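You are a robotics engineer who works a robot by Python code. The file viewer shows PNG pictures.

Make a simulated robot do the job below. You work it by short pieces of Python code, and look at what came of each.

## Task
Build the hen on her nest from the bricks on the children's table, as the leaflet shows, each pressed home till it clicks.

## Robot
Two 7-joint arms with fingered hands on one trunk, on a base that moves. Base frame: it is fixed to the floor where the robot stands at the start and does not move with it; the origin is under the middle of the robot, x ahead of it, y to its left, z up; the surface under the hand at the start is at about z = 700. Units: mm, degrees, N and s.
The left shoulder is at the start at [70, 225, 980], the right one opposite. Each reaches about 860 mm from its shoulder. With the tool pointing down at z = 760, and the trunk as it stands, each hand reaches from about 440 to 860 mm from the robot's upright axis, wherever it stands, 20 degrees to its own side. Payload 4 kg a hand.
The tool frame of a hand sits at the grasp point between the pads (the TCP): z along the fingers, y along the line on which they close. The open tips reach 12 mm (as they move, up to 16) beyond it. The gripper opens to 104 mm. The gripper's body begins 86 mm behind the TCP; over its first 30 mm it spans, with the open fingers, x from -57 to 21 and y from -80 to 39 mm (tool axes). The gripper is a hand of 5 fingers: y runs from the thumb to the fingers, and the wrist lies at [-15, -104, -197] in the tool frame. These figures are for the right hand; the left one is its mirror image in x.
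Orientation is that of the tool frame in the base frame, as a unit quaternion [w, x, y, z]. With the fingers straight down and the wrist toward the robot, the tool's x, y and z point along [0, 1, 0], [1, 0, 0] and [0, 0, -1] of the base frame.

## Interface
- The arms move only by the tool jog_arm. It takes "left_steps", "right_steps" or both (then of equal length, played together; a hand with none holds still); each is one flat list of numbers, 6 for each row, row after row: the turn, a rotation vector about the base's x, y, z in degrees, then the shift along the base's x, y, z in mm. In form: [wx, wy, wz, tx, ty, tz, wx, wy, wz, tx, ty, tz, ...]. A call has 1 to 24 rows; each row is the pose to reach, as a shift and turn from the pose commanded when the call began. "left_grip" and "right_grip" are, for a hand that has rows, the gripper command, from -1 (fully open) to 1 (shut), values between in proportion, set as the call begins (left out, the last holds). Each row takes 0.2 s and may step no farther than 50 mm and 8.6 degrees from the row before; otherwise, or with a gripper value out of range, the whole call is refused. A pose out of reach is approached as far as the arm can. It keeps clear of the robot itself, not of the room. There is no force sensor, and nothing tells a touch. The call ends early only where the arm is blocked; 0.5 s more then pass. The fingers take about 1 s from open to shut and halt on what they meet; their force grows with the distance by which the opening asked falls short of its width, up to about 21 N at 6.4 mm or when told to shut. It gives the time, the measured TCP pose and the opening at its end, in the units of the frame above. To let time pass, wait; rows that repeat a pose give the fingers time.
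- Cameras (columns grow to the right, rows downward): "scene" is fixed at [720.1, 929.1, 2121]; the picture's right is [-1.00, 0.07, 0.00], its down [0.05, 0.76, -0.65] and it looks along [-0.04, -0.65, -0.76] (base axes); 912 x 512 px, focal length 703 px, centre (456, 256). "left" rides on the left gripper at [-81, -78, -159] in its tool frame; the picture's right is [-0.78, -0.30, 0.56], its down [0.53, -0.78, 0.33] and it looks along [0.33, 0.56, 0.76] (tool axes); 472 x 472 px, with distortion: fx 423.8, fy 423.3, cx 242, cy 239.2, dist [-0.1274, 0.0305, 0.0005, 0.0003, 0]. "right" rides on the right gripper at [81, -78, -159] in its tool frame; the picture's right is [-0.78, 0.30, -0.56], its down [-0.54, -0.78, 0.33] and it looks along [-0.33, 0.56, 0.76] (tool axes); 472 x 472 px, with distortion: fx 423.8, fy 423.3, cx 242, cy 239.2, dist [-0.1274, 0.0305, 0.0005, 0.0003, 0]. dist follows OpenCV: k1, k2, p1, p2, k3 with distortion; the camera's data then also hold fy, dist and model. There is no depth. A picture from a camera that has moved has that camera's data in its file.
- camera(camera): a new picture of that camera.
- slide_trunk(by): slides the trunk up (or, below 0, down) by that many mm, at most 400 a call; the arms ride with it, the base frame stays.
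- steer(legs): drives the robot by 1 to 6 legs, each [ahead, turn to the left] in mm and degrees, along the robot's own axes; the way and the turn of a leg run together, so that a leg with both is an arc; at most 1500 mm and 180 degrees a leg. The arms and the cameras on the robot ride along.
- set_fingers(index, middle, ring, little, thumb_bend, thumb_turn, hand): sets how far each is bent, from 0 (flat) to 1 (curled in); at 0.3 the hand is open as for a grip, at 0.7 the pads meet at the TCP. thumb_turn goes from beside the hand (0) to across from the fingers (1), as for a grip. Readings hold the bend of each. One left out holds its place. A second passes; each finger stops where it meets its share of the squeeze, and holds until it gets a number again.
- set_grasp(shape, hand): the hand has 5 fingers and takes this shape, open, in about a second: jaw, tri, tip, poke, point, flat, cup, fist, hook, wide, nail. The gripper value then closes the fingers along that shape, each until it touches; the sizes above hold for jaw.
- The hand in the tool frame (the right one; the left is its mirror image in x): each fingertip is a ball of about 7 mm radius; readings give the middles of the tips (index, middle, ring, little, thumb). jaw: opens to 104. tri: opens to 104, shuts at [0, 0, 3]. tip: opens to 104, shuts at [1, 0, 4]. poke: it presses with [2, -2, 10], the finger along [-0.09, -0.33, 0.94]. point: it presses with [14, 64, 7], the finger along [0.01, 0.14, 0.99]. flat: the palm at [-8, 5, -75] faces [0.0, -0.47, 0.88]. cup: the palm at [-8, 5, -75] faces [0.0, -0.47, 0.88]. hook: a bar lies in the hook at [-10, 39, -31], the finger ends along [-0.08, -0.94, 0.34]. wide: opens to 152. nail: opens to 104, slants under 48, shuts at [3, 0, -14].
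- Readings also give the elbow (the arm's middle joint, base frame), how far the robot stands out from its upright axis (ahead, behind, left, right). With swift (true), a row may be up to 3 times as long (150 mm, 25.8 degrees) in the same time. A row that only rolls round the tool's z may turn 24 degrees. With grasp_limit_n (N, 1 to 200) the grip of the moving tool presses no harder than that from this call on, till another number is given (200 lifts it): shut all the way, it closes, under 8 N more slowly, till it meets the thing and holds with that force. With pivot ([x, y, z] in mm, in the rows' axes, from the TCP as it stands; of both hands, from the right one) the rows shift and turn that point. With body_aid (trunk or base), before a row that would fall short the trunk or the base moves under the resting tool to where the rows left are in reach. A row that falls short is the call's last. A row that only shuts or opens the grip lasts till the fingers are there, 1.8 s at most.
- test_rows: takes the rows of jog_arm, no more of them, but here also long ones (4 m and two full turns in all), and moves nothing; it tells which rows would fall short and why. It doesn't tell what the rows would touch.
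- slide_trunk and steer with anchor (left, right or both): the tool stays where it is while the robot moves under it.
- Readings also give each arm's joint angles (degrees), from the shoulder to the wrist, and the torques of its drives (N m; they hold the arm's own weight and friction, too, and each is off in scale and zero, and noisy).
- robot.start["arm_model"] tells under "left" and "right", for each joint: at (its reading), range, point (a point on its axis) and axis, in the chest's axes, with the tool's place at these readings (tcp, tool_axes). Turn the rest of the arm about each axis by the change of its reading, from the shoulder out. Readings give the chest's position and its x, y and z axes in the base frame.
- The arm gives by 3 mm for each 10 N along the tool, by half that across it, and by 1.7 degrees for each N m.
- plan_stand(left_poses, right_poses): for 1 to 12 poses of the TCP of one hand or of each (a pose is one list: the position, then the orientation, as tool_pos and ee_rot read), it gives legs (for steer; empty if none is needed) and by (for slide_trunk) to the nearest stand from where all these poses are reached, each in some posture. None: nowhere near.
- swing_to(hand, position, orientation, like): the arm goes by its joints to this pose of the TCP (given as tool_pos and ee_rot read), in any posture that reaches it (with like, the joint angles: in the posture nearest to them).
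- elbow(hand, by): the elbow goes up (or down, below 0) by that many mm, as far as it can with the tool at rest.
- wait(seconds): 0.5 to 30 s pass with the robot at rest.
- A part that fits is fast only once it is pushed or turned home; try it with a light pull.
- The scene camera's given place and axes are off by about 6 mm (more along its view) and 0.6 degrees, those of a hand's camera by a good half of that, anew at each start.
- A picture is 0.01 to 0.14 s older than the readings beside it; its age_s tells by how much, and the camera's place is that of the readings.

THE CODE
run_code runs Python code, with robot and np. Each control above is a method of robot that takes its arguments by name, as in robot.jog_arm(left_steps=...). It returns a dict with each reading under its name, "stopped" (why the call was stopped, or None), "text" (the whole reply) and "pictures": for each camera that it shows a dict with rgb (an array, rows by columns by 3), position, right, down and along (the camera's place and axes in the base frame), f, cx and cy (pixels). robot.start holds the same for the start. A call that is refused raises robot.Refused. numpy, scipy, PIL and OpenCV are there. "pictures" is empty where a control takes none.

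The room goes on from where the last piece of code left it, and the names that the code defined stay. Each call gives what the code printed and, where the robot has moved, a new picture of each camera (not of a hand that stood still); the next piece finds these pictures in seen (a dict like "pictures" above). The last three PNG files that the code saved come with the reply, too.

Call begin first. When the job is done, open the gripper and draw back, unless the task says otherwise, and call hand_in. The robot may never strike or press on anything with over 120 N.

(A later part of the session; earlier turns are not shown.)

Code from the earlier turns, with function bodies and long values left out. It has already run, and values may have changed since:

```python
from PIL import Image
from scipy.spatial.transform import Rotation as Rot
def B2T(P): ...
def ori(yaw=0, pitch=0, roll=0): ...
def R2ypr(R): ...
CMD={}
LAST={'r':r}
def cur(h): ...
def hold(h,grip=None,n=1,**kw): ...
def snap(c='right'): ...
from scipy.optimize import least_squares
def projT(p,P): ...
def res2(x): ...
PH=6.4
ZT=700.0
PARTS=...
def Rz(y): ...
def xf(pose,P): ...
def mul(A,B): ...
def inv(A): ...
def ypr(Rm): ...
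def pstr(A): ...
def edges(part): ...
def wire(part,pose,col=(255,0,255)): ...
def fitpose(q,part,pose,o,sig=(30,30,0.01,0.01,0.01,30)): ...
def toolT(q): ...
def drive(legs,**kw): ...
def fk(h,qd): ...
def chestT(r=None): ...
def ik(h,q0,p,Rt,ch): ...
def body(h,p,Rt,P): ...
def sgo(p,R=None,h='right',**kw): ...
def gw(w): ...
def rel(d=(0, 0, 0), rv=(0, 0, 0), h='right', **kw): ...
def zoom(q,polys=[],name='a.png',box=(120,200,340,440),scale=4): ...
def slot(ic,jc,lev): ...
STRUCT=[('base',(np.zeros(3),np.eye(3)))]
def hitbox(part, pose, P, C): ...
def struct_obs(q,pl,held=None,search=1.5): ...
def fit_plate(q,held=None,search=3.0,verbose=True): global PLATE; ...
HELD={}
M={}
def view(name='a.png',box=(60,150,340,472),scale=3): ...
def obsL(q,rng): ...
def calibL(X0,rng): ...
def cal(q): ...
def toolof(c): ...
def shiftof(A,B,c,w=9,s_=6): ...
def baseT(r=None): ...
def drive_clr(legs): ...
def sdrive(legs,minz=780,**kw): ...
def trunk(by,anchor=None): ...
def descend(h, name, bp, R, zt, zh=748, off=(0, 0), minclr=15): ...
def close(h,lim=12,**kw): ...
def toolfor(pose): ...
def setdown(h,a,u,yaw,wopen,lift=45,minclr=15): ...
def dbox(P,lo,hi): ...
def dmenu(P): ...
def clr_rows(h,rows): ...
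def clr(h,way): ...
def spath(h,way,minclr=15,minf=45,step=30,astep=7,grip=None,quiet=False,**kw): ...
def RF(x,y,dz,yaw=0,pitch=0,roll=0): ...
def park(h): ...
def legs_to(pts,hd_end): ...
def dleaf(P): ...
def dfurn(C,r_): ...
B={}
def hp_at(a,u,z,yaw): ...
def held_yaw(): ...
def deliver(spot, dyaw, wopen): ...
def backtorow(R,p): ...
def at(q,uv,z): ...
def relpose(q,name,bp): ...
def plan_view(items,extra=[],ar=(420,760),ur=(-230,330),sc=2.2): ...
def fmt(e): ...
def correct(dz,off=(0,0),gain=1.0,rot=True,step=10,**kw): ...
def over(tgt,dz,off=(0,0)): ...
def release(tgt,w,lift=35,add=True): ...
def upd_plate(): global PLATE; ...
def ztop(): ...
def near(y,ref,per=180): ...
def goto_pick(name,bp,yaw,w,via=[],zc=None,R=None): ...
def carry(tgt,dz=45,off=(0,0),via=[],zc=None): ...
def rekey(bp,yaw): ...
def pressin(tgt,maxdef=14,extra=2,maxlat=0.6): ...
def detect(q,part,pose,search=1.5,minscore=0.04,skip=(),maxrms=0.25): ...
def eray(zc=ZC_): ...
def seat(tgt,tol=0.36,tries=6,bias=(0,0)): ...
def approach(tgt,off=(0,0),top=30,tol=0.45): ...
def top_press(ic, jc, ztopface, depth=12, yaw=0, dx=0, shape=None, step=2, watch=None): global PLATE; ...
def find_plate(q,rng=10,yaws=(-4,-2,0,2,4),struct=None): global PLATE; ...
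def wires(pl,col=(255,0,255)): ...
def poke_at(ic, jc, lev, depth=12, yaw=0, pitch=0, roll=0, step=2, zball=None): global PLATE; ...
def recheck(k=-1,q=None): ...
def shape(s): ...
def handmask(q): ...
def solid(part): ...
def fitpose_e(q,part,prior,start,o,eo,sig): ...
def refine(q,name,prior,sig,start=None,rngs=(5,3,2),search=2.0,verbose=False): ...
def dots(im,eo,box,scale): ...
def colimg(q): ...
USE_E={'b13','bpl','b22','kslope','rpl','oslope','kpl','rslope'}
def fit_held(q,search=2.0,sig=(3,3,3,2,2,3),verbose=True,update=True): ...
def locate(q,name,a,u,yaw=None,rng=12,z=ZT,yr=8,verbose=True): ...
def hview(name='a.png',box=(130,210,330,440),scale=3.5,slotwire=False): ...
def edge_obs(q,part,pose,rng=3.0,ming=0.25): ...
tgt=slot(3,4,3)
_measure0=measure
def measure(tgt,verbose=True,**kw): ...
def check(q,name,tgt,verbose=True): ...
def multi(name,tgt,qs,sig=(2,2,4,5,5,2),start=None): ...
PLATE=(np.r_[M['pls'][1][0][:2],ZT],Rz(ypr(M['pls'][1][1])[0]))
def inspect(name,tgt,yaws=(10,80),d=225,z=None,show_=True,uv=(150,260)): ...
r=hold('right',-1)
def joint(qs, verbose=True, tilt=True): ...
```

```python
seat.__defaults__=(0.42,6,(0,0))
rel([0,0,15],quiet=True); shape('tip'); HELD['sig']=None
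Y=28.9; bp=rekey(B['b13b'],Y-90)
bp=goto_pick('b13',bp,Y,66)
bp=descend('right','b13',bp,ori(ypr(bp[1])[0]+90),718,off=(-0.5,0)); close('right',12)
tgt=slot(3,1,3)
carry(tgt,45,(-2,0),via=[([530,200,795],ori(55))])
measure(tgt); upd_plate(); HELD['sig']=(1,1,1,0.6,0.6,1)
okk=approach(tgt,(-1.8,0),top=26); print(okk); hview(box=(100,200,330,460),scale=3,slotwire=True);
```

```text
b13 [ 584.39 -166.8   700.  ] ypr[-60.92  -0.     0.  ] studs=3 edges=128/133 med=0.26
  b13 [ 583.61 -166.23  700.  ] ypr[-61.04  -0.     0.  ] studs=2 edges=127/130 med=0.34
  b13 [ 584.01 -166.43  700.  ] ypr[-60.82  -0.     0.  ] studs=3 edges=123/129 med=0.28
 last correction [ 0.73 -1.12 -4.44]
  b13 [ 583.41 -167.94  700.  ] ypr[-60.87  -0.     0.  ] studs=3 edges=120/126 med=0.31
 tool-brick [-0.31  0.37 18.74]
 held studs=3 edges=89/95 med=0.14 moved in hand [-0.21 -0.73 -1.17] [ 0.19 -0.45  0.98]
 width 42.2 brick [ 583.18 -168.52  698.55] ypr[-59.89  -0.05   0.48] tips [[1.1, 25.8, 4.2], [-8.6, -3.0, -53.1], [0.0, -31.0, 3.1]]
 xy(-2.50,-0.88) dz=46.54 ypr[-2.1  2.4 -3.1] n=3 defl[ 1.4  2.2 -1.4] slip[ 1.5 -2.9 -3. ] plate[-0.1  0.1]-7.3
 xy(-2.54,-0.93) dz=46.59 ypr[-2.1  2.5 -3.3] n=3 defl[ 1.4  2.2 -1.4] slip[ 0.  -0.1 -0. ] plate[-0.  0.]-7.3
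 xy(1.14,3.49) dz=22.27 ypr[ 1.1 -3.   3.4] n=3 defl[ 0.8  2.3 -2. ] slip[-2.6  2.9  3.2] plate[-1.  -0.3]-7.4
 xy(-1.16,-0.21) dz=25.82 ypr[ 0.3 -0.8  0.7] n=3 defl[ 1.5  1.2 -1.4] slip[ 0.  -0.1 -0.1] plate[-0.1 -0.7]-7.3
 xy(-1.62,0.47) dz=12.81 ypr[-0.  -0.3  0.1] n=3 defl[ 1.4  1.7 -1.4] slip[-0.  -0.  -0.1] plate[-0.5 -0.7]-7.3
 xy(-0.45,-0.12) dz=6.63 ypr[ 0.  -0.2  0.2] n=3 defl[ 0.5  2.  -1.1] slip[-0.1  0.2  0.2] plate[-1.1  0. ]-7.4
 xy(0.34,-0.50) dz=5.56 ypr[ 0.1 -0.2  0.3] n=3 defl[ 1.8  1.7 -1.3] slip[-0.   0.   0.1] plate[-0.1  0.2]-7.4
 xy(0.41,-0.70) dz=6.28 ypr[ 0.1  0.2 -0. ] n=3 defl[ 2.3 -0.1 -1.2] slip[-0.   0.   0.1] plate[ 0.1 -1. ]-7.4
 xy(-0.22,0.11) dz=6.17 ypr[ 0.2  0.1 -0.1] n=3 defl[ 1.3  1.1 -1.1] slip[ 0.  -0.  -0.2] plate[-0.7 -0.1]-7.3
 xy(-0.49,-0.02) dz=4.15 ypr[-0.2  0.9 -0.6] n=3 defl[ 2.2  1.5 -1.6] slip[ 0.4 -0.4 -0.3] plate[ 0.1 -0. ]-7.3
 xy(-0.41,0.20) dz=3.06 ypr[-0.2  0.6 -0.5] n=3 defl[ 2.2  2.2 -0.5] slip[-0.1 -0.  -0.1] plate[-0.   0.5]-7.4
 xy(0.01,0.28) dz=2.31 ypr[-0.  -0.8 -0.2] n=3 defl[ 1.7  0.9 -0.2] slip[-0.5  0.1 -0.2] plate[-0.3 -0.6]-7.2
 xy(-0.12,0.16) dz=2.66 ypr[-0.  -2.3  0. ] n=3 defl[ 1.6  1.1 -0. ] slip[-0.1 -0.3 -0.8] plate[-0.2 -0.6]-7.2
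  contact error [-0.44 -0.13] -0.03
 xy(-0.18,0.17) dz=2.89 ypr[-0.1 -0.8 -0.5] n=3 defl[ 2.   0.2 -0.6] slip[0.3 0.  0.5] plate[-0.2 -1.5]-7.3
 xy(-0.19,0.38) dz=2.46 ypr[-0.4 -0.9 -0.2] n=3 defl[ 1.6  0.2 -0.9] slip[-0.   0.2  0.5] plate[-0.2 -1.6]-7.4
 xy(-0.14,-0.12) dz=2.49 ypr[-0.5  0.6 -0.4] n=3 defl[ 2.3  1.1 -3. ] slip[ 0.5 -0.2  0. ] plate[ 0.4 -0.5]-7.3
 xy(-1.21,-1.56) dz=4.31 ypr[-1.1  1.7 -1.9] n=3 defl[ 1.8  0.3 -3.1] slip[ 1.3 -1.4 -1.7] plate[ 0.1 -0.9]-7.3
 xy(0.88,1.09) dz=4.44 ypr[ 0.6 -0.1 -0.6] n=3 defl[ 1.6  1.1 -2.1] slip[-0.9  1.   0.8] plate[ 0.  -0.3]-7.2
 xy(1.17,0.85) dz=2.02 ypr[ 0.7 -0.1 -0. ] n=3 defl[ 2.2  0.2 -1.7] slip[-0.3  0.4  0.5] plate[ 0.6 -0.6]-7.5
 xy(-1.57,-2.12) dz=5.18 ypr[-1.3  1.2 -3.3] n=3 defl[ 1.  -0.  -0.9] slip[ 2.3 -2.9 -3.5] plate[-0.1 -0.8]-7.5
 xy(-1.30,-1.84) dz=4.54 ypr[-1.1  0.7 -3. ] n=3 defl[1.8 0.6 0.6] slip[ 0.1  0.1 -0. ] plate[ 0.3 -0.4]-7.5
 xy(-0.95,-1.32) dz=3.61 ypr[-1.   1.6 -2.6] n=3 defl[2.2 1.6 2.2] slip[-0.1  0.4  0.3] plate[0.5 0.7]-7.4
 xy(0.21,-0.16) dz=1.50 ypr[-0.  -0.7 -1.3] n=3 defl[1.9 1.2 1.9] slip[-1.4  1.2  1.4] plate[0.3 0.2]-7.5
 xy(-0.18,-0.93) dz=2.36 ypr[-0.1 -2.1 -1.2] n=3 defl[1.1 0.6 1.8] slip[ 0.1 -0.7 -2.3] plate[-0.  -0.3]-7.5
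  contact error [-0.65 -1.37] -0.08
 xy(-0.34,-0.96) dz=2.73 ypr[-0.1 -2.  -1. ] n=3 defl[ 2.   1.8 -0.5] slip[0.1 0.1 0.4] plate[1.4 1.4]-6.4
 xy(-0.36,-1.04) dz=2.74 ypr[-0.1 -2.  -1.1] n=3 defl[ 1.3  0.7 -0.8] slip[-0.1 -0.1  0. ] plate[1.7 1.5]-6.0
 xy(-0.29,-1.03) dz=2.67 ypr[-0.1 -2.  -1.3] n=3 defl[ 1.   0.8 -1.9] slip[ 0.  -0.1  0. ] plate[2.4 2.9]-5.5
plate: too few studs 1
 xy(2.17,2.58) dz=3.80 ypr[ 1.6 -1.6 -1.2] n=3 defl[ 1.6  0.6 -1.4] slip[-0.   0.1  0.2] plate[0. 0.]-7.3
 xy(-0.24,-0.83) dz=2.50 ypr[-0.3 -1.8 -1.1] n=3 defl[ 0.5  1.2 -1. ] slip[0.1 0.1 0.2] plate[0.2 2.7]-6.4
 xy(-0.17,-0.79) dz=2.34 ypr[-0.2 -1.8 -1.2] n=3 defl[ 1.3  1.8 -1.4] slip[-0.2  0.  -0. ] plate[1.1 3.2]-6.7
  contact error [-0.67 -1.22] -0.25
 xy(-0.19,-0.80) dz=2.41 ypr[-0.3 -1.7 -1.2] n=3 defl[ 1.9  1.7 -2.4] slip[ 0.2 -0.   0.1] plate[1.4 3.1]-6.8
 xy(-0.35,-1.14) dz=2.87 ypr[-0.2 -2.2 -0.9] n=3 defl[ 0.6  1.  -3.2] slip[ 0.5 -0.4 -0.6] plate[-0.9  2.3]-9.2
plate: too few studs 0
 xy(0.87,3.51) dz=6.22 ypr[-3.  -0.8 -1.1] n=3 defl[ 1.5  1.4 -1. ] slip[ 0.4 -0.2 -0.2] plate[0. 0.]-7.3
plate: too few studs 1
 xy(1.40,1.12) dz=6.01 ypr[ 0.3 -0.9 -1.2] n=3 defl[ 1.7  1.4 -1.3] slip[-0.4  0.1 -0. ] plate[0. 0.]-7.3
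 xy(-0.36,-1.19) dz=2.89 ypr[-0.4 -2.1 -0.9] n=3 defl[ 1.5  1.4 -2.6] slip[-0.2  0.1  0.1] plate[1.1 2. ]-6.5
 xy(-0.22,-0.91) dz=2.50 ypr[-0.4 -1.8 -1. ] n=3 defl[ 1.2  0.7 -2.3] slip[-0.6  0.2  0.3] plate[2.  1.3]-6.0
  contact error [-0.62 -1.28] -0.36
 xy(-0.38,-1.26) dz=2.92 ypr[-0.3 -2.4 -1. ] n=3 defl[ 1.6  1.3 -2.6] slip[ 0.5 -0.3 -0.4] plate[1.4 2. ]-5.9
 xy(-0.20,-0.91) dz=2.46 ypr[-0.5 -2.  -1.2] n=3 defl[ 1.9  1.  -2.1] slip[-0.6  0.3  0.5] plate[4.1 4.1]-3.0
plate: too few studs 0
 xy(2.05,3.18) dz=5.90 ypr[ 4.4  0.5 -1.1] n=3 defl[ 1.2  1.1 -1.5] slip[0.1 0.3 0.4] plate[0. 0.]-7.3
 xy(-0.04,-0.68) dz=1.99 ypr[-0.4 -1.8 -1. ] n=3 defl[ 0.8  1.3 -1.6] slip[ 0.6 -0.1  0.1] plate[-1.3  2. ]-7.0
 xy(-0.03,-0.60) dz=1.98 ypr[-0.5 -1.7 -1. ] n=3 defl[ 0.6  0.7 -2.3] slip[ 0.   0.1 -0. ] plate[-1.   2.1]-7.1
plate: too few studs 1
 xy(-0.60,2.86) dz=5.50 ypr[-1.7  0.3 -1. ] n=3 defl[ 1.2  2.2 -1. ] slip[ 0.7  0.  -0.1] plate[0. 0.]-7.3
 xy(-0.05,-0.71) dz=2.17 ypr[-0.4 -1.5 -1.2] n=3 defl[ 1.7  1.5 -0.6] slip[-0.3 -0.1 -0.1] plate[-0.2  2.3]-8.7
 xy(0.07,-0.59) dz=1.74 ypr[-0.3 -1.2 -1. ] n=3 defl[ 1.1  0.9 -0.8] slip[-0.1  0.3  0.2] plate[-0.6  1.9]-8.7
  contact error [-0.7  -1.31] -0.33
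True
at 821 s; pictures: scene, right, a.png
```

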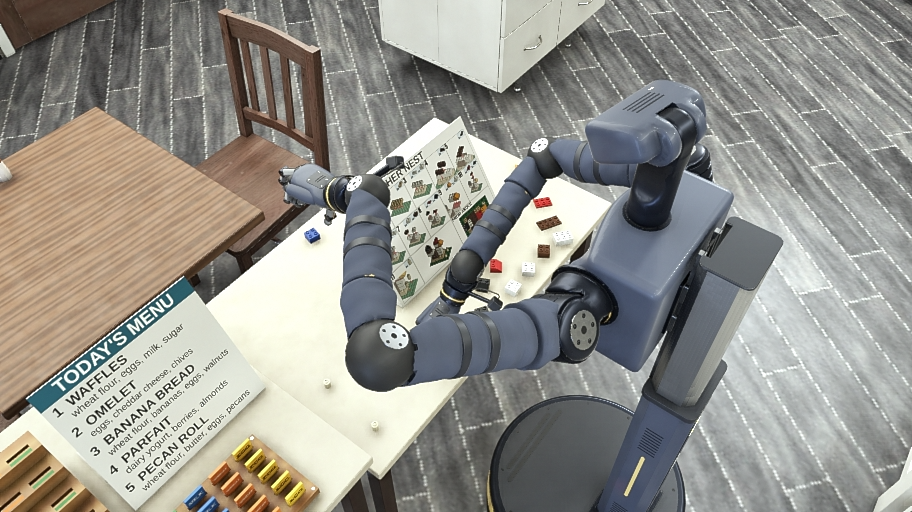

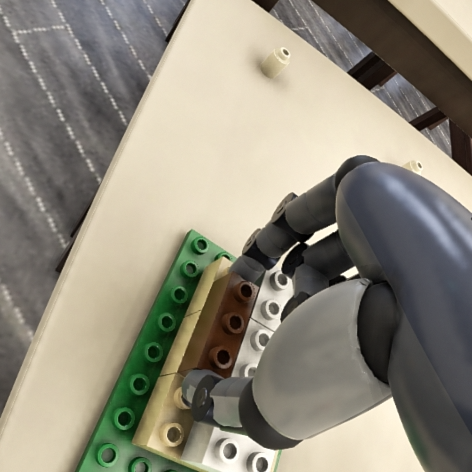

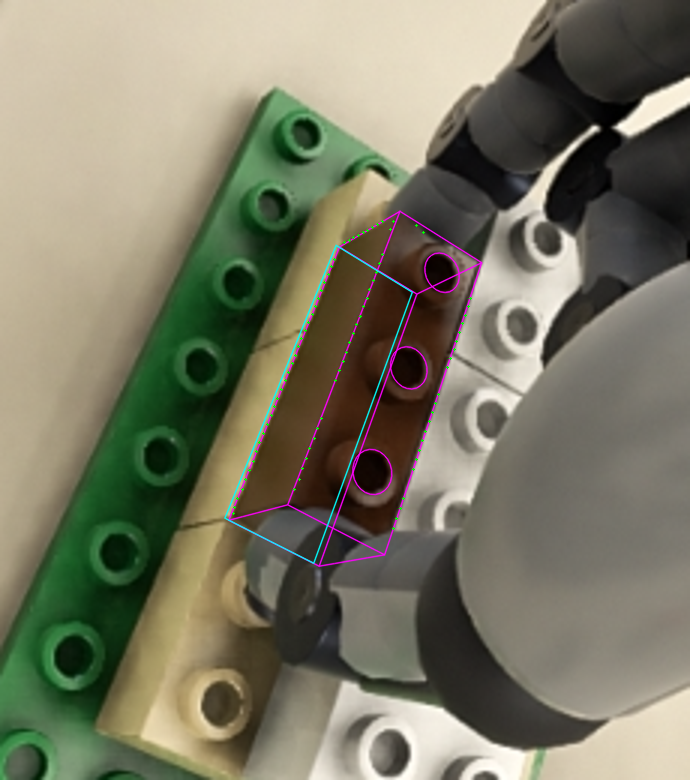

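```python
def upd_plate(w=0.6):
    global PLATE
    pl=M['pl']; PLATE=(np.r_[(pl[0][:2]*w+PLATE[0][:2]*(1-w)) if np.linalg.norm(pl[0][:2]-PLATE[0][:2])<2 else pl[0][:2],ZT],Rz(ypr(pl[1])[0]))
def measure(tgt,verbose=True,**kw):
    if 'sig' not in kw and HELD.get('sig'): kw['sig']=HELD['sig']
    e=_measure0(tgt,verbose,**kw); upd_plate(); return e
upd_plate()
hold('right',1,grasp_limit_n=200)
for k in range(4): rel([0,0,-2],quiet=True); e=measure(tgt)
rel([0,0,5],quiet=True); hold('right',gw(62)); rel([0,0,40],step=10,quiet=True)
find_plate(cal(snap()),rng=3,yaws=(-1,0,1))
e=inspect('b13',tgt,(85,15))
```

```text
xy(0.37,-0.26) dz=0.82 ypr[-0.2 -0.7 -0.5] n=3 defl[1.  0.6 1.1] slip[-0.8  0.3  0.5] plate[0.5 0.4]-8.2
 xy(0.29,-0.26) dz=0.93 ypr[-0.3 -0.6 -0.5] n=3 defl[1.5 1.4 2.3] slip[-0.  -0.  -0.4] plate[0.8 1. ]-8.2
 xy(0.30,-0.35) dz=0.89 ypr[-0.3 -0.6 -0.5] n=3 defl[1.5 1.6 4. ] slip[ 0.1 -0.3 -0.4] plate[0.2 0.4]-8.2
 xy(0.19,-0.51) dz=1.08 ypr[-0.3 -0.7 -0.5] n=3 defl[0.9 2.4 5. ] slip[ 0.1 -0.3 -0.6] plate[-0.6  0.7]-8.3
 plate [524.36 450.54 700.73] ypr[-8.22 -0.05 -0.16] n=17 rms=0.13
 multi b13 xy(0.35,-0.02) dz=0.55 ypr[-0.2 -0.3  0.2] studs=[3, 3] gaps at corner studs [0.48 0.62 0.48 0.62] res=0.94
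at 830 s; pictures: scene, right, a.png
```

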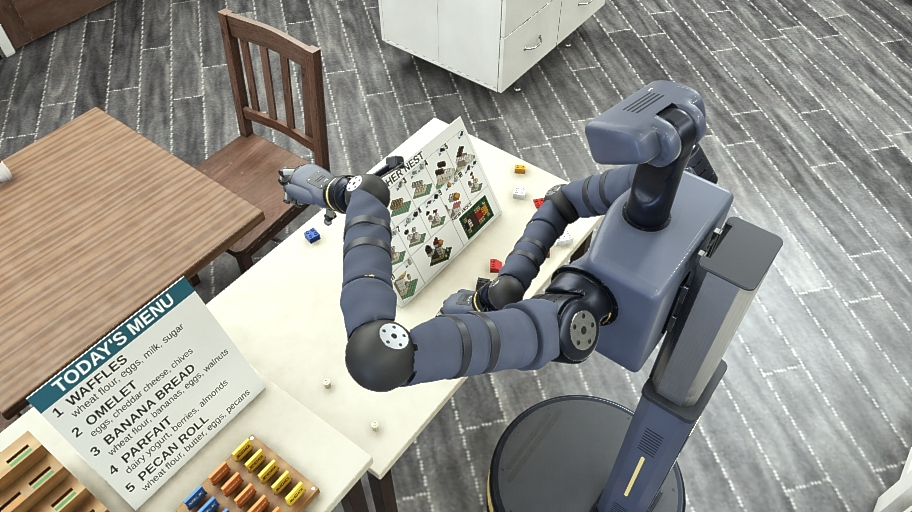

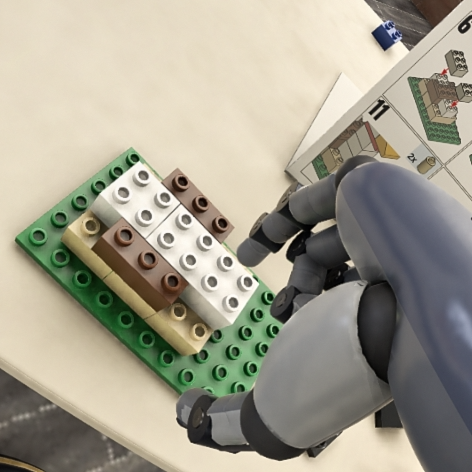

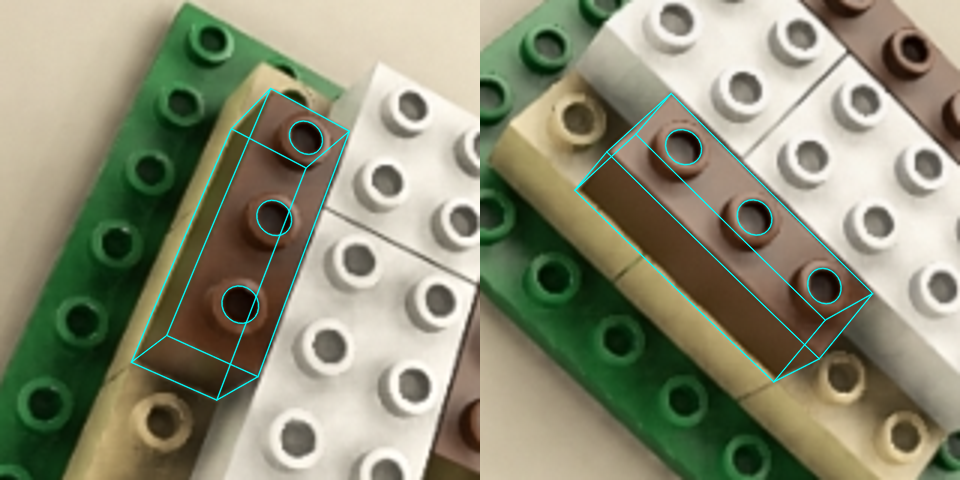

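```python
rel([0,0,10],quiet=True); shape('poke'); hold('right',None,3)
poke_at(3,1,6,depth=8,yaw=90,pitch=18)
STRUCT.append(('b13',tgt)); it=STRUCT.pop(); e=inspect('b13',tgt,(85,15),show_=False); STRUCT.append(it); joint(M['qs'])
rel([0,0,15],quiet=True); shape('tri'); HELD['sig']=None
bp=rekey(B['w23'],-38.8)
bp=goto_pick('w23',bp,-38.8,50)
bp=descend('right','w23',bp,ori(ypr(bp[1])[0]),717); close('right',12)
rel([0,0,40],step=10,quiet=True)
B['w23']=setdown('right',562,75,0,52,lift=50)
```

```text
poke (height/give): 2.1/0.1 -0.3/-0.2 -2.0/0.0 -2.8/1.3 -3.4/2.7 -3.7/4.3 -3.9/6.2 -4.2/7.9 -4.5/9.6 xy [0.1 0.9] [0.1 2.9] tip [2.0, 0.0, 3.1]
 multi b13 xy(0.34,-1.06) dz=0.73 ypr[-0.5 -0.3 -1.6] studs=[2, 2] gaps at corner studs [1.17 0.29 1.17 0.29] res=1.15
  1 tan     n= 1 dz=-0.22±1.74 tilt=(0.3,-0.2)
  4 w24     n=14 dz=0.07±0.16 tilt=(-0.1,0.0)
  5 w22     n= 4 dz=0.03±0.21 tilt=(-0.1,-0.0)
  6 b13     n= 2 dz=0.15±0.69 tilt=(0.1,0.5)
  7 b13     n= 4 dz=-0.03±0.20 tilt=(-0.0,0.4)
  rms px 0.094
w23 [468.75 -11.3  700.  ] ypr[-38.84   0.     0.  ] n=6/6 rms=0.12 sc=0.42
w23 [468.35 -13.03 700.  ] ypr[-38.88  -0.    -0.  ] n=6/6 rms=0.12 sc=0.47
w23 [468.02 -11.35 700.  ] ypr[-38.84   0.     0.  ] n=5/6 rms=0.05 sc=0.45
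 last correction [-0.47  0.03 -3.07]
w23 [468.77 -13.14 700.  ] ypr[-38.83  -0.    -0.  ] n=4/6 rms=0.05 sc=0.41
 tool-brick [ 0.18  0.43 17.57]
 held n=[0, 1, 2, 3] rms=0.01 moved in hand [-0.2   0.09  1.17] [0.04 0.51 2.23]
 width 28.1 brick [468.46 -12.98 701.1 ] ypr[-36.6    0.43  -0.28] tips [[8.8, 19.8, 3.7], [-9.0, 21.0, 3.3], [0.4, -21.6, 3.0]]
 held n=[0, 1, 2, 3] rms=0.05 moved in hand [-0.04 -0.41 -0.57] [-1.48 -0.01 -0.97]
 before [563.31  75.91 705.77] ypr[-1.4  -0.3  -1.62]
w23 [562.57  76.13 700.  ] ypr[-0.78 -0.   -0.  ] n=6/6 rms=0.09 sc=0.51
at 869 s; pictures: scene, right
```

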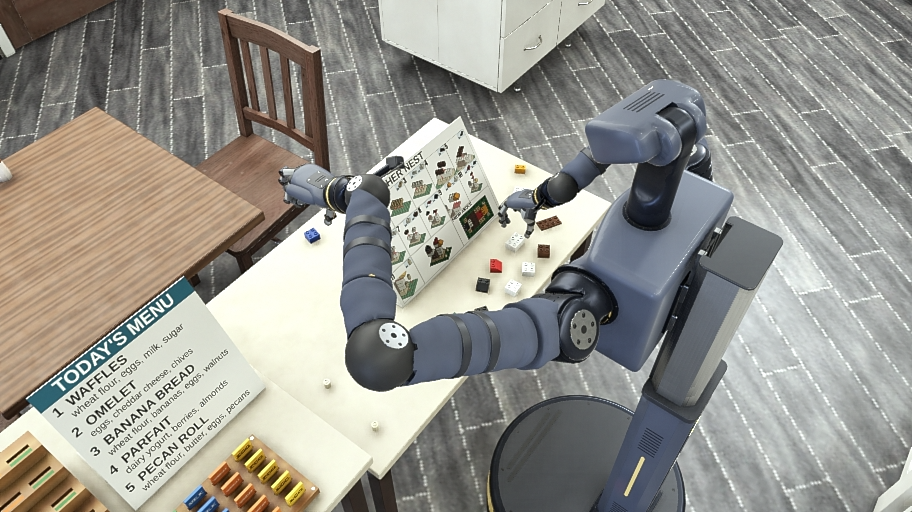

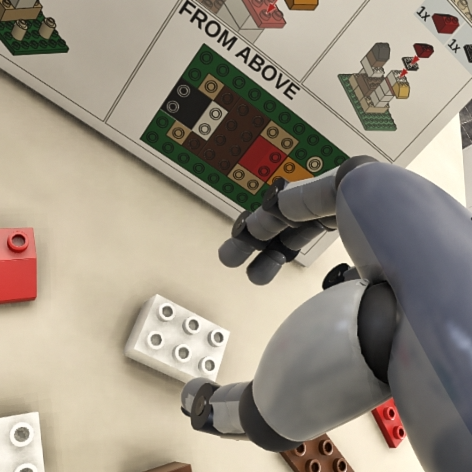

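```python
ims=[]
for q_ in M['qs']:
    print(find_plate(q_,rng=7)); ims.append(zoom(q_,wires(M['pl']),None,(0,120,300,440),2))
joint(M['qs'])
Image.fromarray(np.hstack(ims)).save('a.png')
```

```text
plate [522.81 454.36 700.91] ypr[-7.04  0.08 -0.19] n=27 rms=0.16
(np.float64(0.3104502197194644), array([0., 0., 0.]), 0)
 plate [522.75 454.29 700.39] ypr[-7.06  0.19 -0.06] n=23 rms=0.14
(np.float64(0.2578835400073944), array([0., 0., 0.]), 0)
  1 tan     n= 1 dz=-0.22±1.74 tilt=(0.3,-0.2)
  4 w24     n=14 dz=0.07±0.16 tilt=(-0.1,0.0)
  5 w22     n= 4 dz=0.03±0.21 tilt=(-0.1,-0.0)
  6 b13     n= 2 dz=0.15±0.69 tilt=(0.1,0.5)
  7 b13     n= 4 dz=-0.03±0.20 tilt=(-0.0,0.4)
  rms px 0.094
at 869 s; pictures: a.png
```

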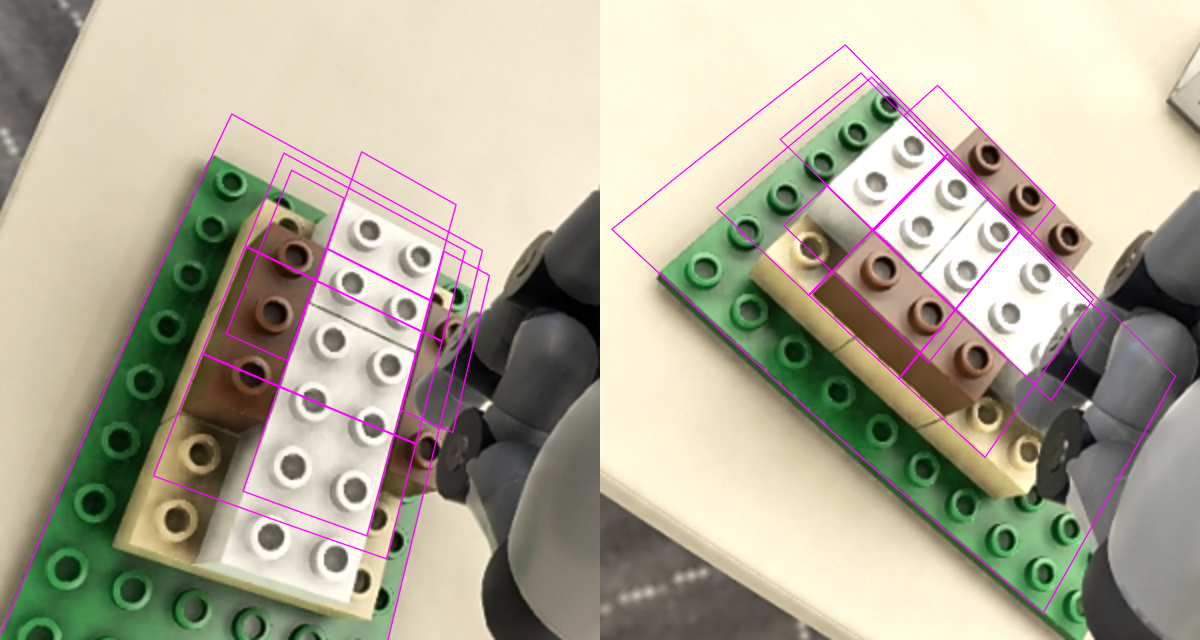

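```python
def green_score(q,pl):
    a=q['rgb'].astype(float); g=(a[...,1]>a[...,0]*1.18+4)&(a[...,1]>a[...,2]*1.1)
    xs,ys=np.meshgrid(np.arange(-76,77,4.),np.arange(-108,109,4.)); L=np.c_[xs.ravel(),ys.ravel(),np.full(xs.size,PH)]
    P=xf(pl,L); C=B2T(q['position']); inside=(np.abs(L[:,0])<48)&(np.abs(L[:,1])<80)
    for n,lp in STRUCT[1:]: inside&=~hitbox(PARTS[n],mul(pl,lp),P,C)
    uv=np.round(projT(q,P)).astype(int); okk=((uv>=0)&(uv<472)).all(1); uv=uv[okk]; inside=inside[okk]; okm=handmask(q)[uv[:,1],uv[:,0]]==0
    G=g[uv[okm,1],uv[okm,0]]; I=inside[okm]
    return (G&I).sum()/max(1,(G|I).sum())
def plate_full(q,verbose=True):
    global PLATE
    best=(-1,)
    for rng,st,yaws in ((24,4,(0,)),(4,2,(-6,-3,0,3,6))):
        c0=PLATE[0].copy(); y0=ypr(PLATE[1])[0]
        for y in yaws:
            for dx in np.arange(-rng,rng+1,st):
                for dy in np.arange(-rng,rng+1,st):
                    pl=(c0+[dx,dy,0],Rz(y0+y)); s_=green_score(q,pl)
                    if s_>best[0]: best=(s_,pl)
        PLATE=best[1]
    b=find_plate(q,rng=5,yaws=(-4,-2,0,2,4)); s_=green_score(q,PLATE)
    print(' green match',round(s_,2)); return s_
def alias_ok(q):
    s0=green_score(q,PLATE); so=max(green_score(q,(PLATE[0]+PLATE[1]@d,PLATE[1])) for d in ([16,0,0],[-16,0,0],[0,16,0],[0,-16,0],[8,8,0],[-8,8,0],[8,-8,0],[-8,-8,0]))
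    if so>s0: print(' ALIAS?',round(s0,2),round(so,2))
    return so<=s0
print(alias_ok(M['qs'][1])); plate_full(M['qs'][1]); print(alias_ok(M['qs'][0]))
joint(M['qs'])
```

```text
ALIAS? 0.33 0.56
False
 plate [520.84 438.34 700.41] ypr[-7.14  0.11 -0.12] n=32 rms=0.13
 green match 0.55
True
  1 tan     n= 3 dz=-0.19±0.24 tilt=(0.2,-0.0)
  3 tan     n= 1 dz=0.06±1.57 tilt=(-0.1,0.1)
  4 w24     n=12 dz=0.01±0.13 tilt=(-0.2,0.2)
  5 w22     n= 8 dz=-0.01±0.13 tilt=(-0.2,0.2)
  6 b13     n= 4 dz=0.12±0.19 tilt=(-0.1,0.1)
  7 b13     n= 6 dz=0.03±0.15 tilt=(-0.1,0.4)
  rms px 0.095
at 869 s; pictures: none, as the robot has not moved
```

```python
def nail_pick(name,bp,Y,lim=6):
    rel([0,0,max(0,785-cur('right')[2])],step=15,quiet=True); shape('nail')
    bp=goto_pick(name,bp,Y,43)
    Y=near(ypr(bp[1])[0],Y,90); o_=bp[1].T@(Rz(Y)@[0.6,-1.8,0])
    bp=descend('right',name,bp,ori(Y),696,zh=718,off=o_[:2])
    zs=[]
    for k in range(5):
        q=cal(snap()); b=refine(q,name,bp,(3,3,0.6,0.1,0.1,3),rngs=(2,2)); z=(toolT(q)[0]-b[0])[2]; zs.append(round(z,1))
        if z<-6.4 or (k>1 and zs[-2]-z<0.3 and z<-5): break
        rel([0,0,-min(1.6,max(0.9,z+7))],quiet=True)
    print(' nail heights',zs,'offset',(Rz(Y).T@(toolT(q)[0]-b[0])).round(1))
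    HELD.update(name=name,pose=mul(inv(toolT(q)),b),skip=(),sig=None,hand='right')
    close('right',lim)
    rel([0,0,16],step=8,quiet=True); q=cal(snap()); hp=fit_held(q,search=3); M.update(q=q,hp=hp); print(pstr(hp),LAST['r']['right_width'])
    return hp
hp=nail_pick('bpl',rekey(B['bpl'],-119.2),-29.2); hview(scale=3);
```

```text
bpl [529.68 -43.78 700.  ] ypr[-119.17   -0.     -0.  ] studs=7 edges=113/114 med=0.31
  bpl [529.88 -43.97 700.  ] ypr[-119.29   -0.     -0.  ] studs=8 edges=105/105 med=0.15
  bpl [530.03 -43.23 700.  ] ypr[-119.21   -0.     -0.  ] studs=6 edges=81/82 med=0.18
 last correction [-1.7   0.94 -4.34]
  bpl [530.28 -43.   700.  ] ypr[-119.16   -0.     -0.  ] studs=5 edges=96/99 med=0.25
 tool-brick [ 2.46 -0.64 -3.69]
 nail heights [np.float64(-2.9), np.float64(-3.9), np.float64(-5.1), np.float64(-5.7), np.float64(-5.7)] offset [ 0.4 -1.  -5.7]
 held studs=5 edges=76/77 med=0.14 moved in hand [ 0.39 -0.7   0.15] [-0.98  0.07 -0.35]
 width 32.2 brick [531.28 -45.08 698.24] ypr[-119.48   -0.89    0.44] tips [[2.3, 20.8, -14.7], [-9.0, -2.9, -46.3], [1.8, -24.3, -15.2]]
 held studs=6 edges=69/70 med=0.16 moved in hand [ 0.13  0.72 -2.17] [-1.15  1.29 -0.61]
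[529.1  -43.72 708.74] ypr[-119.99   -2.59   -0.28] 25.7
at 881 s; pictures: scene, right, a.png
```

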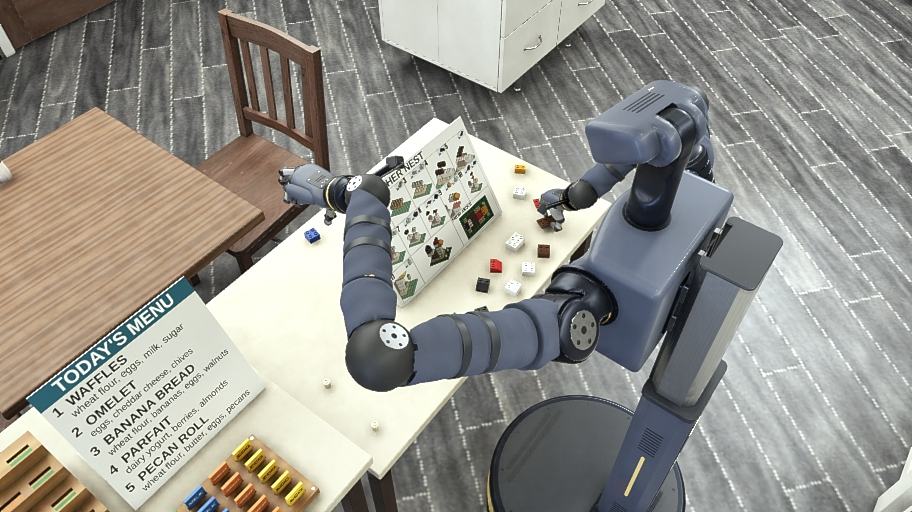

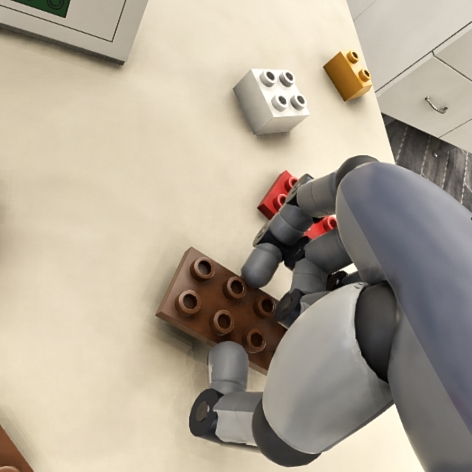

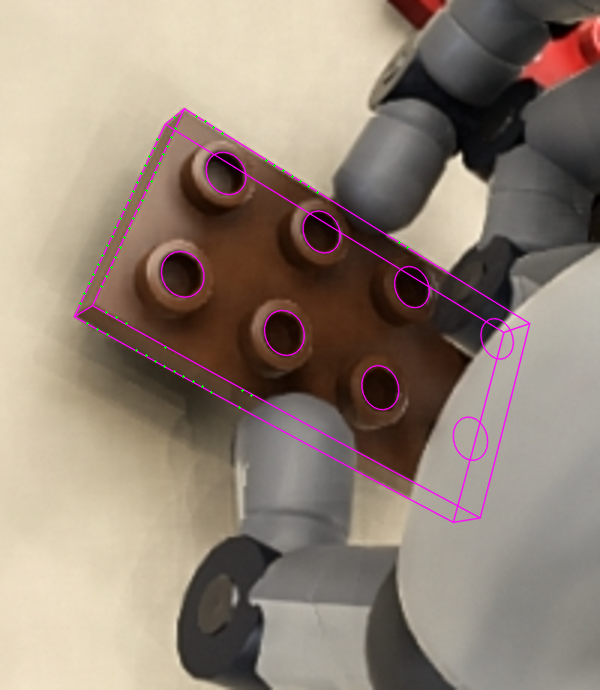

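```python
print('tool-plate',toolT(M['q'])[0]-M['hp'][0])
rel([0,0,-9],step=3,quiet=True); hold('right',gw(42)); rel([0,0,12],step=6,quiet=True)
def nail_grip(name,bp,lim=6):
    Y=near(ypr(bp[1])[0],R2ypr(CMD['right'][1])[0],90); o_=bp[1].T@(Rz(Y)@[0.6,-1.8,0])
    bp=descend('right',name,bp,ori(Y),697,zh=712,off=o_[:2])
    zs=[];cs=[]
    part=PARTS[name]
    for k in range(8):
        q=cal(snap()); b=refine(q,name,bp,(3,3,0.6,0.1,0.1,3),rngs=(2,2)); z=float((toolT(q)[0]-b[0])[2]); zs.append(round(z,1)); cs.append(cur('right')[2])
        if k>1 and zs[-2]-z<0.5 and z<-4.8: break
        rel([0,0,-1.3],quiet=True)
    free=np.median([z_-c_ for z_,c_ in zip(zs[:2],cs[:2])]); give=(zs[-1]-cs[-1])-free
    rel([0,0,max(0,give-0.2)],quiet=True); q=cal(snap()); b=refine(q,name,bp,(3,3,0.6,0.1,0.1,3),rngs=(2,2))
    print(' nail heights',zs,'give',round(give,1),'offset',(Rz(Y).T@(toolT(q)[0]-b[0])).round(1))
    HELD.update(name=name,pose=mul(inv(toolT(q)),b),skip=(),sig=None,hand='right')
    close('right',lim)
    for k in range(2):
        if LAST['r']['right_width']<28.5: break
        rel([0,0,0.7],quiet=True); hold('right',None,3); print(' width',LAST['r']['right_width'])
    rel([0,0,16],step=8,quiet=True); q=cal(snap()); hp=fit_held(q,search=3); M.update(q=q,hp=hp); print(pstr(hp),LAST['r']['right_width'],'tool-plate',(Rz(Y).T@(toolT(q)[0]-hp[0])).round(1))
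    return hp
q=cal(snap()); bp=locate(q,'bpl',530,-44,yaw=-120,rng=5)
hp=nail_grip('bpl',bp); hview(scale=3);
```

```text
tool-plate [-0.64 -1.06 -3.71]
  bpl [528.47 -43.5  700.  ] ypr[-119.01    0.     -0.  ] studs=7 edges=95/96 med=0.26
  bpl [528.74 -44.44 700.  ] ypr[-119.04   -0.     -0.  ] studs=8 edges=90/93 med=0.11
  bpl [530.03 -42.71 700.  ] ypr[-119.15   -0.     -0.  ] studs=6 edges=87/88 med=0.34
 last correction [-0.74  0.75 -3.29]
  bpl [530.27 -42.62 700.  ] ypr[-118.78   -0.     -0.  ] studs=5 edges=97/102 med=0.22
 tool-brick [ 2.3  -0.99 -2.89]
 nail heights [-2.2, -3.1, -10.0, -4.8, -5.2] give 2.0 offset [-1.6 -0.9 -5.2]
 held studs=6 edges=72/72 med=0.14 moved in hand [-1.32  0.95 -1.01] [-1.26 -0.28  0.56]
 width 26.3 brick [527.77 -43.77 698.83] ypr[-118.43   -1.      0.75] tips [[2.6, 19.9, -14.3], [-8.8, -4.1, -53.2], [1.6, -22.0, -15.4]]
 held studs=6 edges=60/61 med=0.13 moved in hand [-0.39  0.42 -0.04] [-6.    0.53 -0.48]
[527.52 -42.38 713.86] ypr[-118.99   -6.53    3.31] 25.6 tool-plate [ 0.6 -1.3 -4.1]
at 891 s; pictures: scene, right, a.png
```

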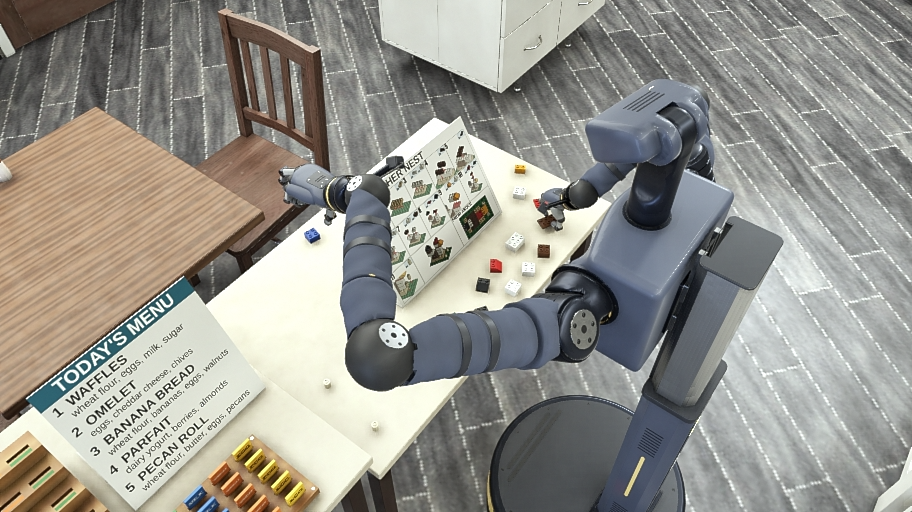

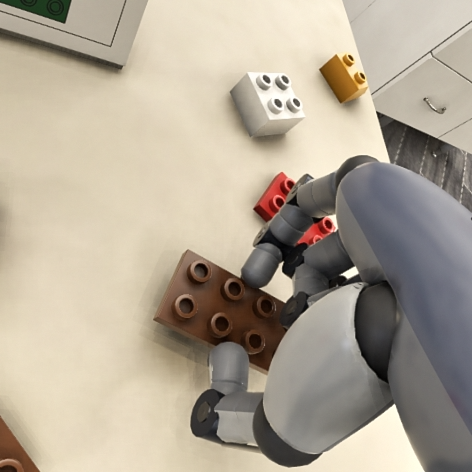

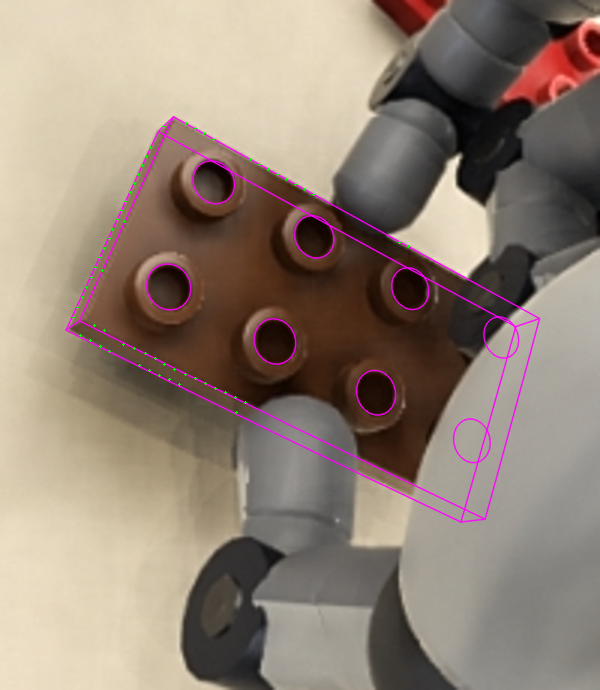

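```python
for k in range(3):
    LAST['r']=robot.wait(seconds=3); q=cal(snap()); hp=fit_held(q,search=3); print(LAST['r']['right_width'],pstr(hp))
```

```text
held studs=6 edges=54/56 med=0.13 moved in hand [ 0.03 -0.04 -0.05] [-0.03  0.02  0.05]
25.6 [527.6  -42.31 713.8 ] ypr[-118.92   -6.56    3.3 ]
 held studs=6 edges=59/66 med=0.23 moved in hand [ 0.99 -1.27 -1.35] [ 1.8   4.07 -0.83]
25.2 [528.62 -43.62 712.46] ypr[-119.22   -6.96   -1.16]
 held studs=6 edges=67/71 med=0.23 moved in hand [-0.7   0.23  0.13] [-1.85 -1.36  1.13]
25.1 [527.92 -43.38 712.59] ypr[-118.37   -7.93    0.94]
at 900 s; pictures: scene
```

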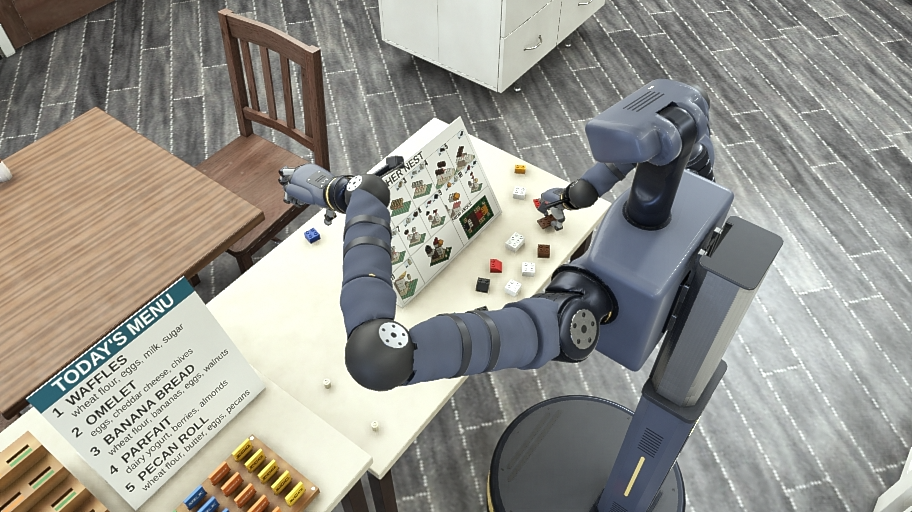

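```python
tgt=slot(3.5,2.5,6)
p,R=over(tgt,22); print(p,R2ypr(R))
c=cur('right')
spath('right',[(np.r_[c[:2],745],None),([525,200,752],ori(35,0,4)),([525,330,p[2]+3],R),(p,R)],step=28,astep=8,quiet=True)
e=measure(tgt,search=3); alias_ok(M['q']); print(LAST['r']['right_width'])
hview(box=(40,170,330,470),scale=3,slotwire=True);
```

```text
[522.92 453.91 763.87] [81.83 -0.95  7.68]
 xy(0.57,0.16) dz=19.36 ypr[-0.2 -4.   1. ] n=6 defl[ 0.8 -0.1 -1. ] slip[-0.2  0.1  0.5] plate[ 0.2 -0.3]-7.1
25.1
at 910 s; pictures: scene, right, a.png
```

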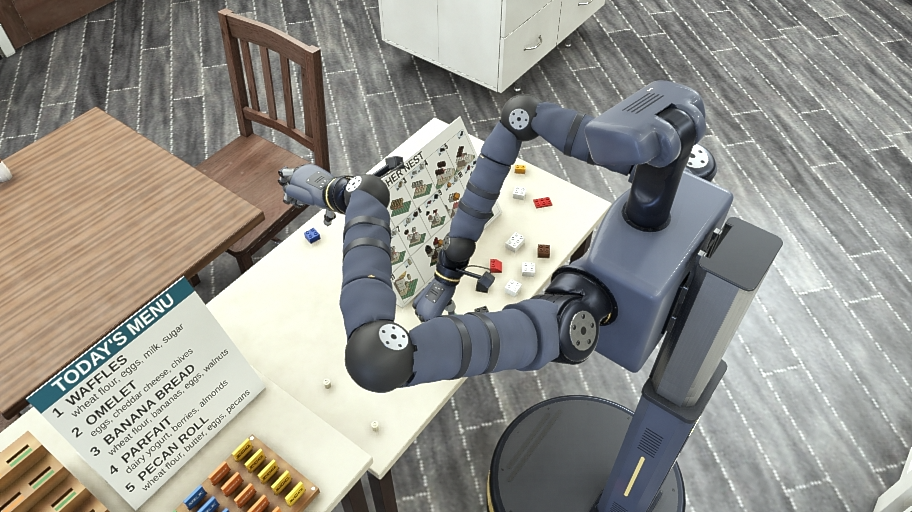

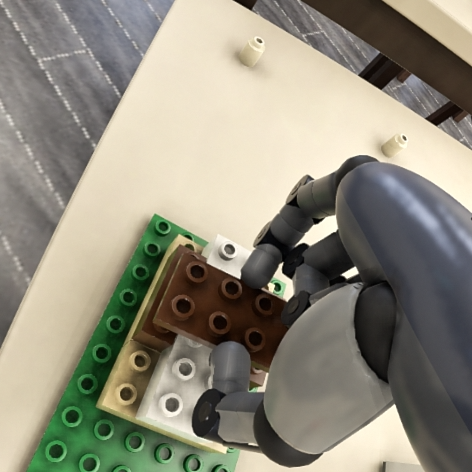

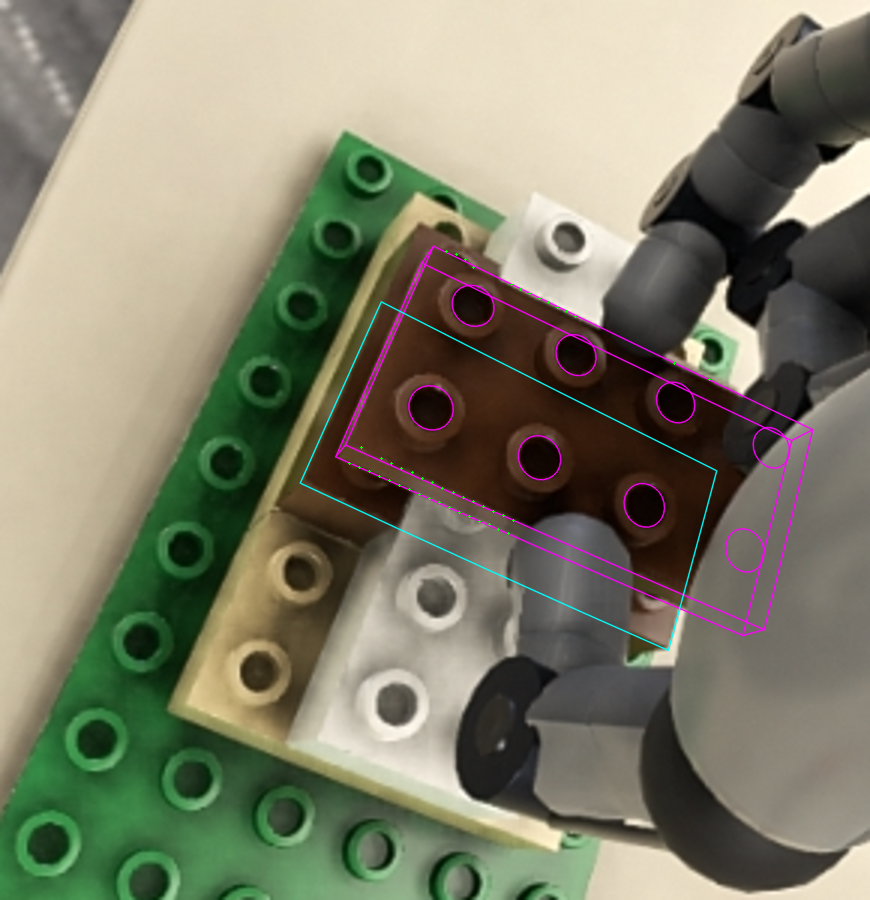

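```python
USE_E.discard('bpl')
def nudge(dz,g=0.9):
    e=M['e']; yw=ypr(e[1])[0]
    rel(M['T'][1]@np.r_[-g*e[0][:2],0]+[0,0,dz-e[0][2]],[0,0,-g*yw if abs(yw)>0.25 else 0],step=5,quiet=True)
e=measure(tgt); nudge(9); e=measure(tgt)
for k in range(4):
    nudge(7.5,0.8); e=measure(tgt)
    if np.hypot(*e[0][:2])<0.5: break
for k in range(3):
    nudge(max(e[0][2]-2,3),0.5); e=measure(tgt)
    if e[0][2]<3.8: break
hview(box=(60,200,330,470),scale=3,slotwire=True);
```

```text
xy(0.03,-0.74) dz=20.85 ypr[ 0.1 -3.6 -0. ] n=6 defl[ 0.8 -0.1 -1. ] slip[ 0.7 -0.9 -1.4] plate[ 0.1 -0.1]-7.1
 xy(0.30,0.59) dz=9.32 ypr[ 0.1 -3.8 -0.2] n=6 defl[ 1.1  0.7 -1.5] slip[ 0.1 -0.1 -0.2] plate[0.1 0.1]-7.1
 xy(-0.14,-0.09) dz=7.44 ypr[ 0.2 -3.6 -0.3] n=6 defl[ 1.3  0.5 -1.8] slip[ 0.1 -0.1 -0.1] plate[0.3 0.1]-7.1
 xy(-0.05,0.09) dz=5.48 ypr[ 0.1 -3.6 -0.3] n=6 defl[ 0.7  0.9 -1.8] slip[ 0.  -0.  -0.1] plate[-0.5  0.2]-7.1
 xy(0.13,0.14) dz=3.57 ypr[ 0.1 -0.2 -0. ] n=6 defl[ 1.5  0.1 -2.2] slip[ 0.1  0.1 -0. ] plate[ 0.4 -0.7]-7.1
at 912 s; pictures: scene, right, a.png
```

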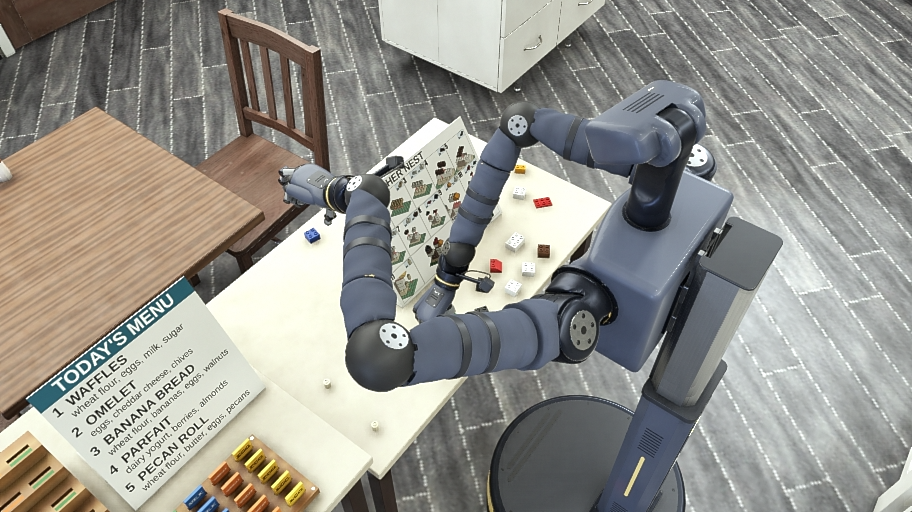

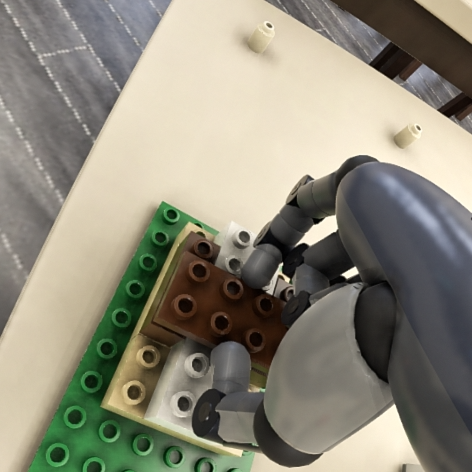

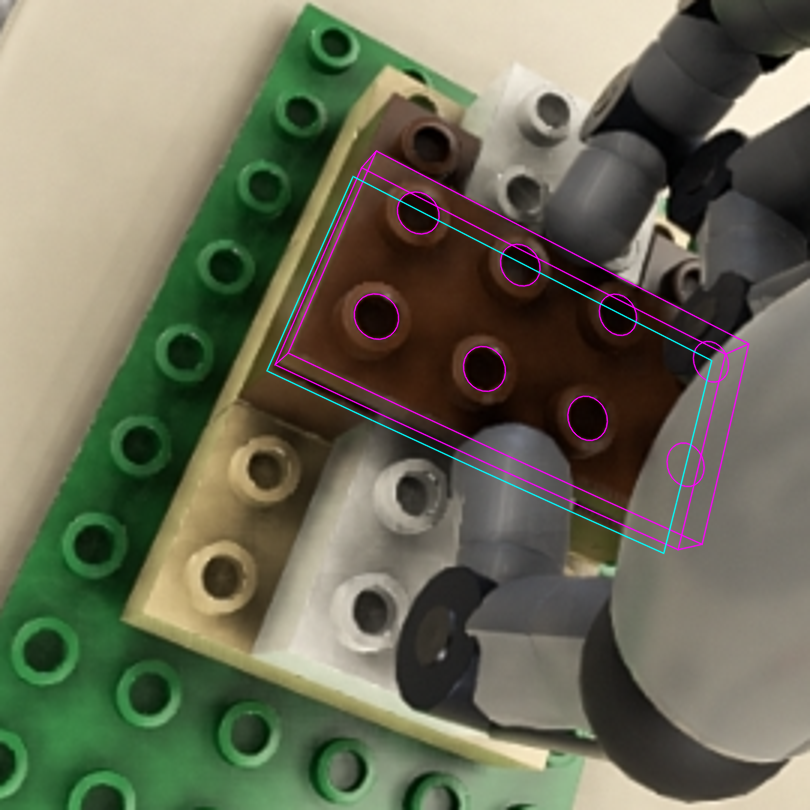

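```python
for k in range(2): rel([0,0,-1.3],quiet=True); e=measure(tgt)
rel([0,0,1],quiet=True); hold('right',gw(40)); e=measure(tgt,search=3)
rel([0,0,45],step=8,quiet=True)
e=inspect('bpl',tgt,(80,15))
```

```text
xy(0.13,0.13) dz=3.36 ypr[-0.   0.2  0.3] n=6 defl[ 1.5  0.1 -1.2] slip[ 0.1 -0.1 -0.1] plate[ 0.2 -0.2]-7.1
 xy(0.12,0.14) dz=3.11 ypr[0.  0.3 0.5] n=6 defl[1.8 0.9 0.4] slip[ 0.  -0.  -0.1] plate[0.4 0.6]-7.1
 xy(0.17,0.17) dz=3.17 ypr[-0.   0.3  0.5] n=6 defl[ 0.9  0.9 -2.7] slip[ 0.3 -0.1 -1.7] plate[-0.8  0.3]-7.2
 multi bpl xy(0.09,0.06) dz=3.31 ypr[-0.   0.1  0.5] studs=[8, 7] gaps at corner studs [3.26 3.41 3.2  3.35] res=0.32
at 921 s; pictures: scene, right, a.png
```

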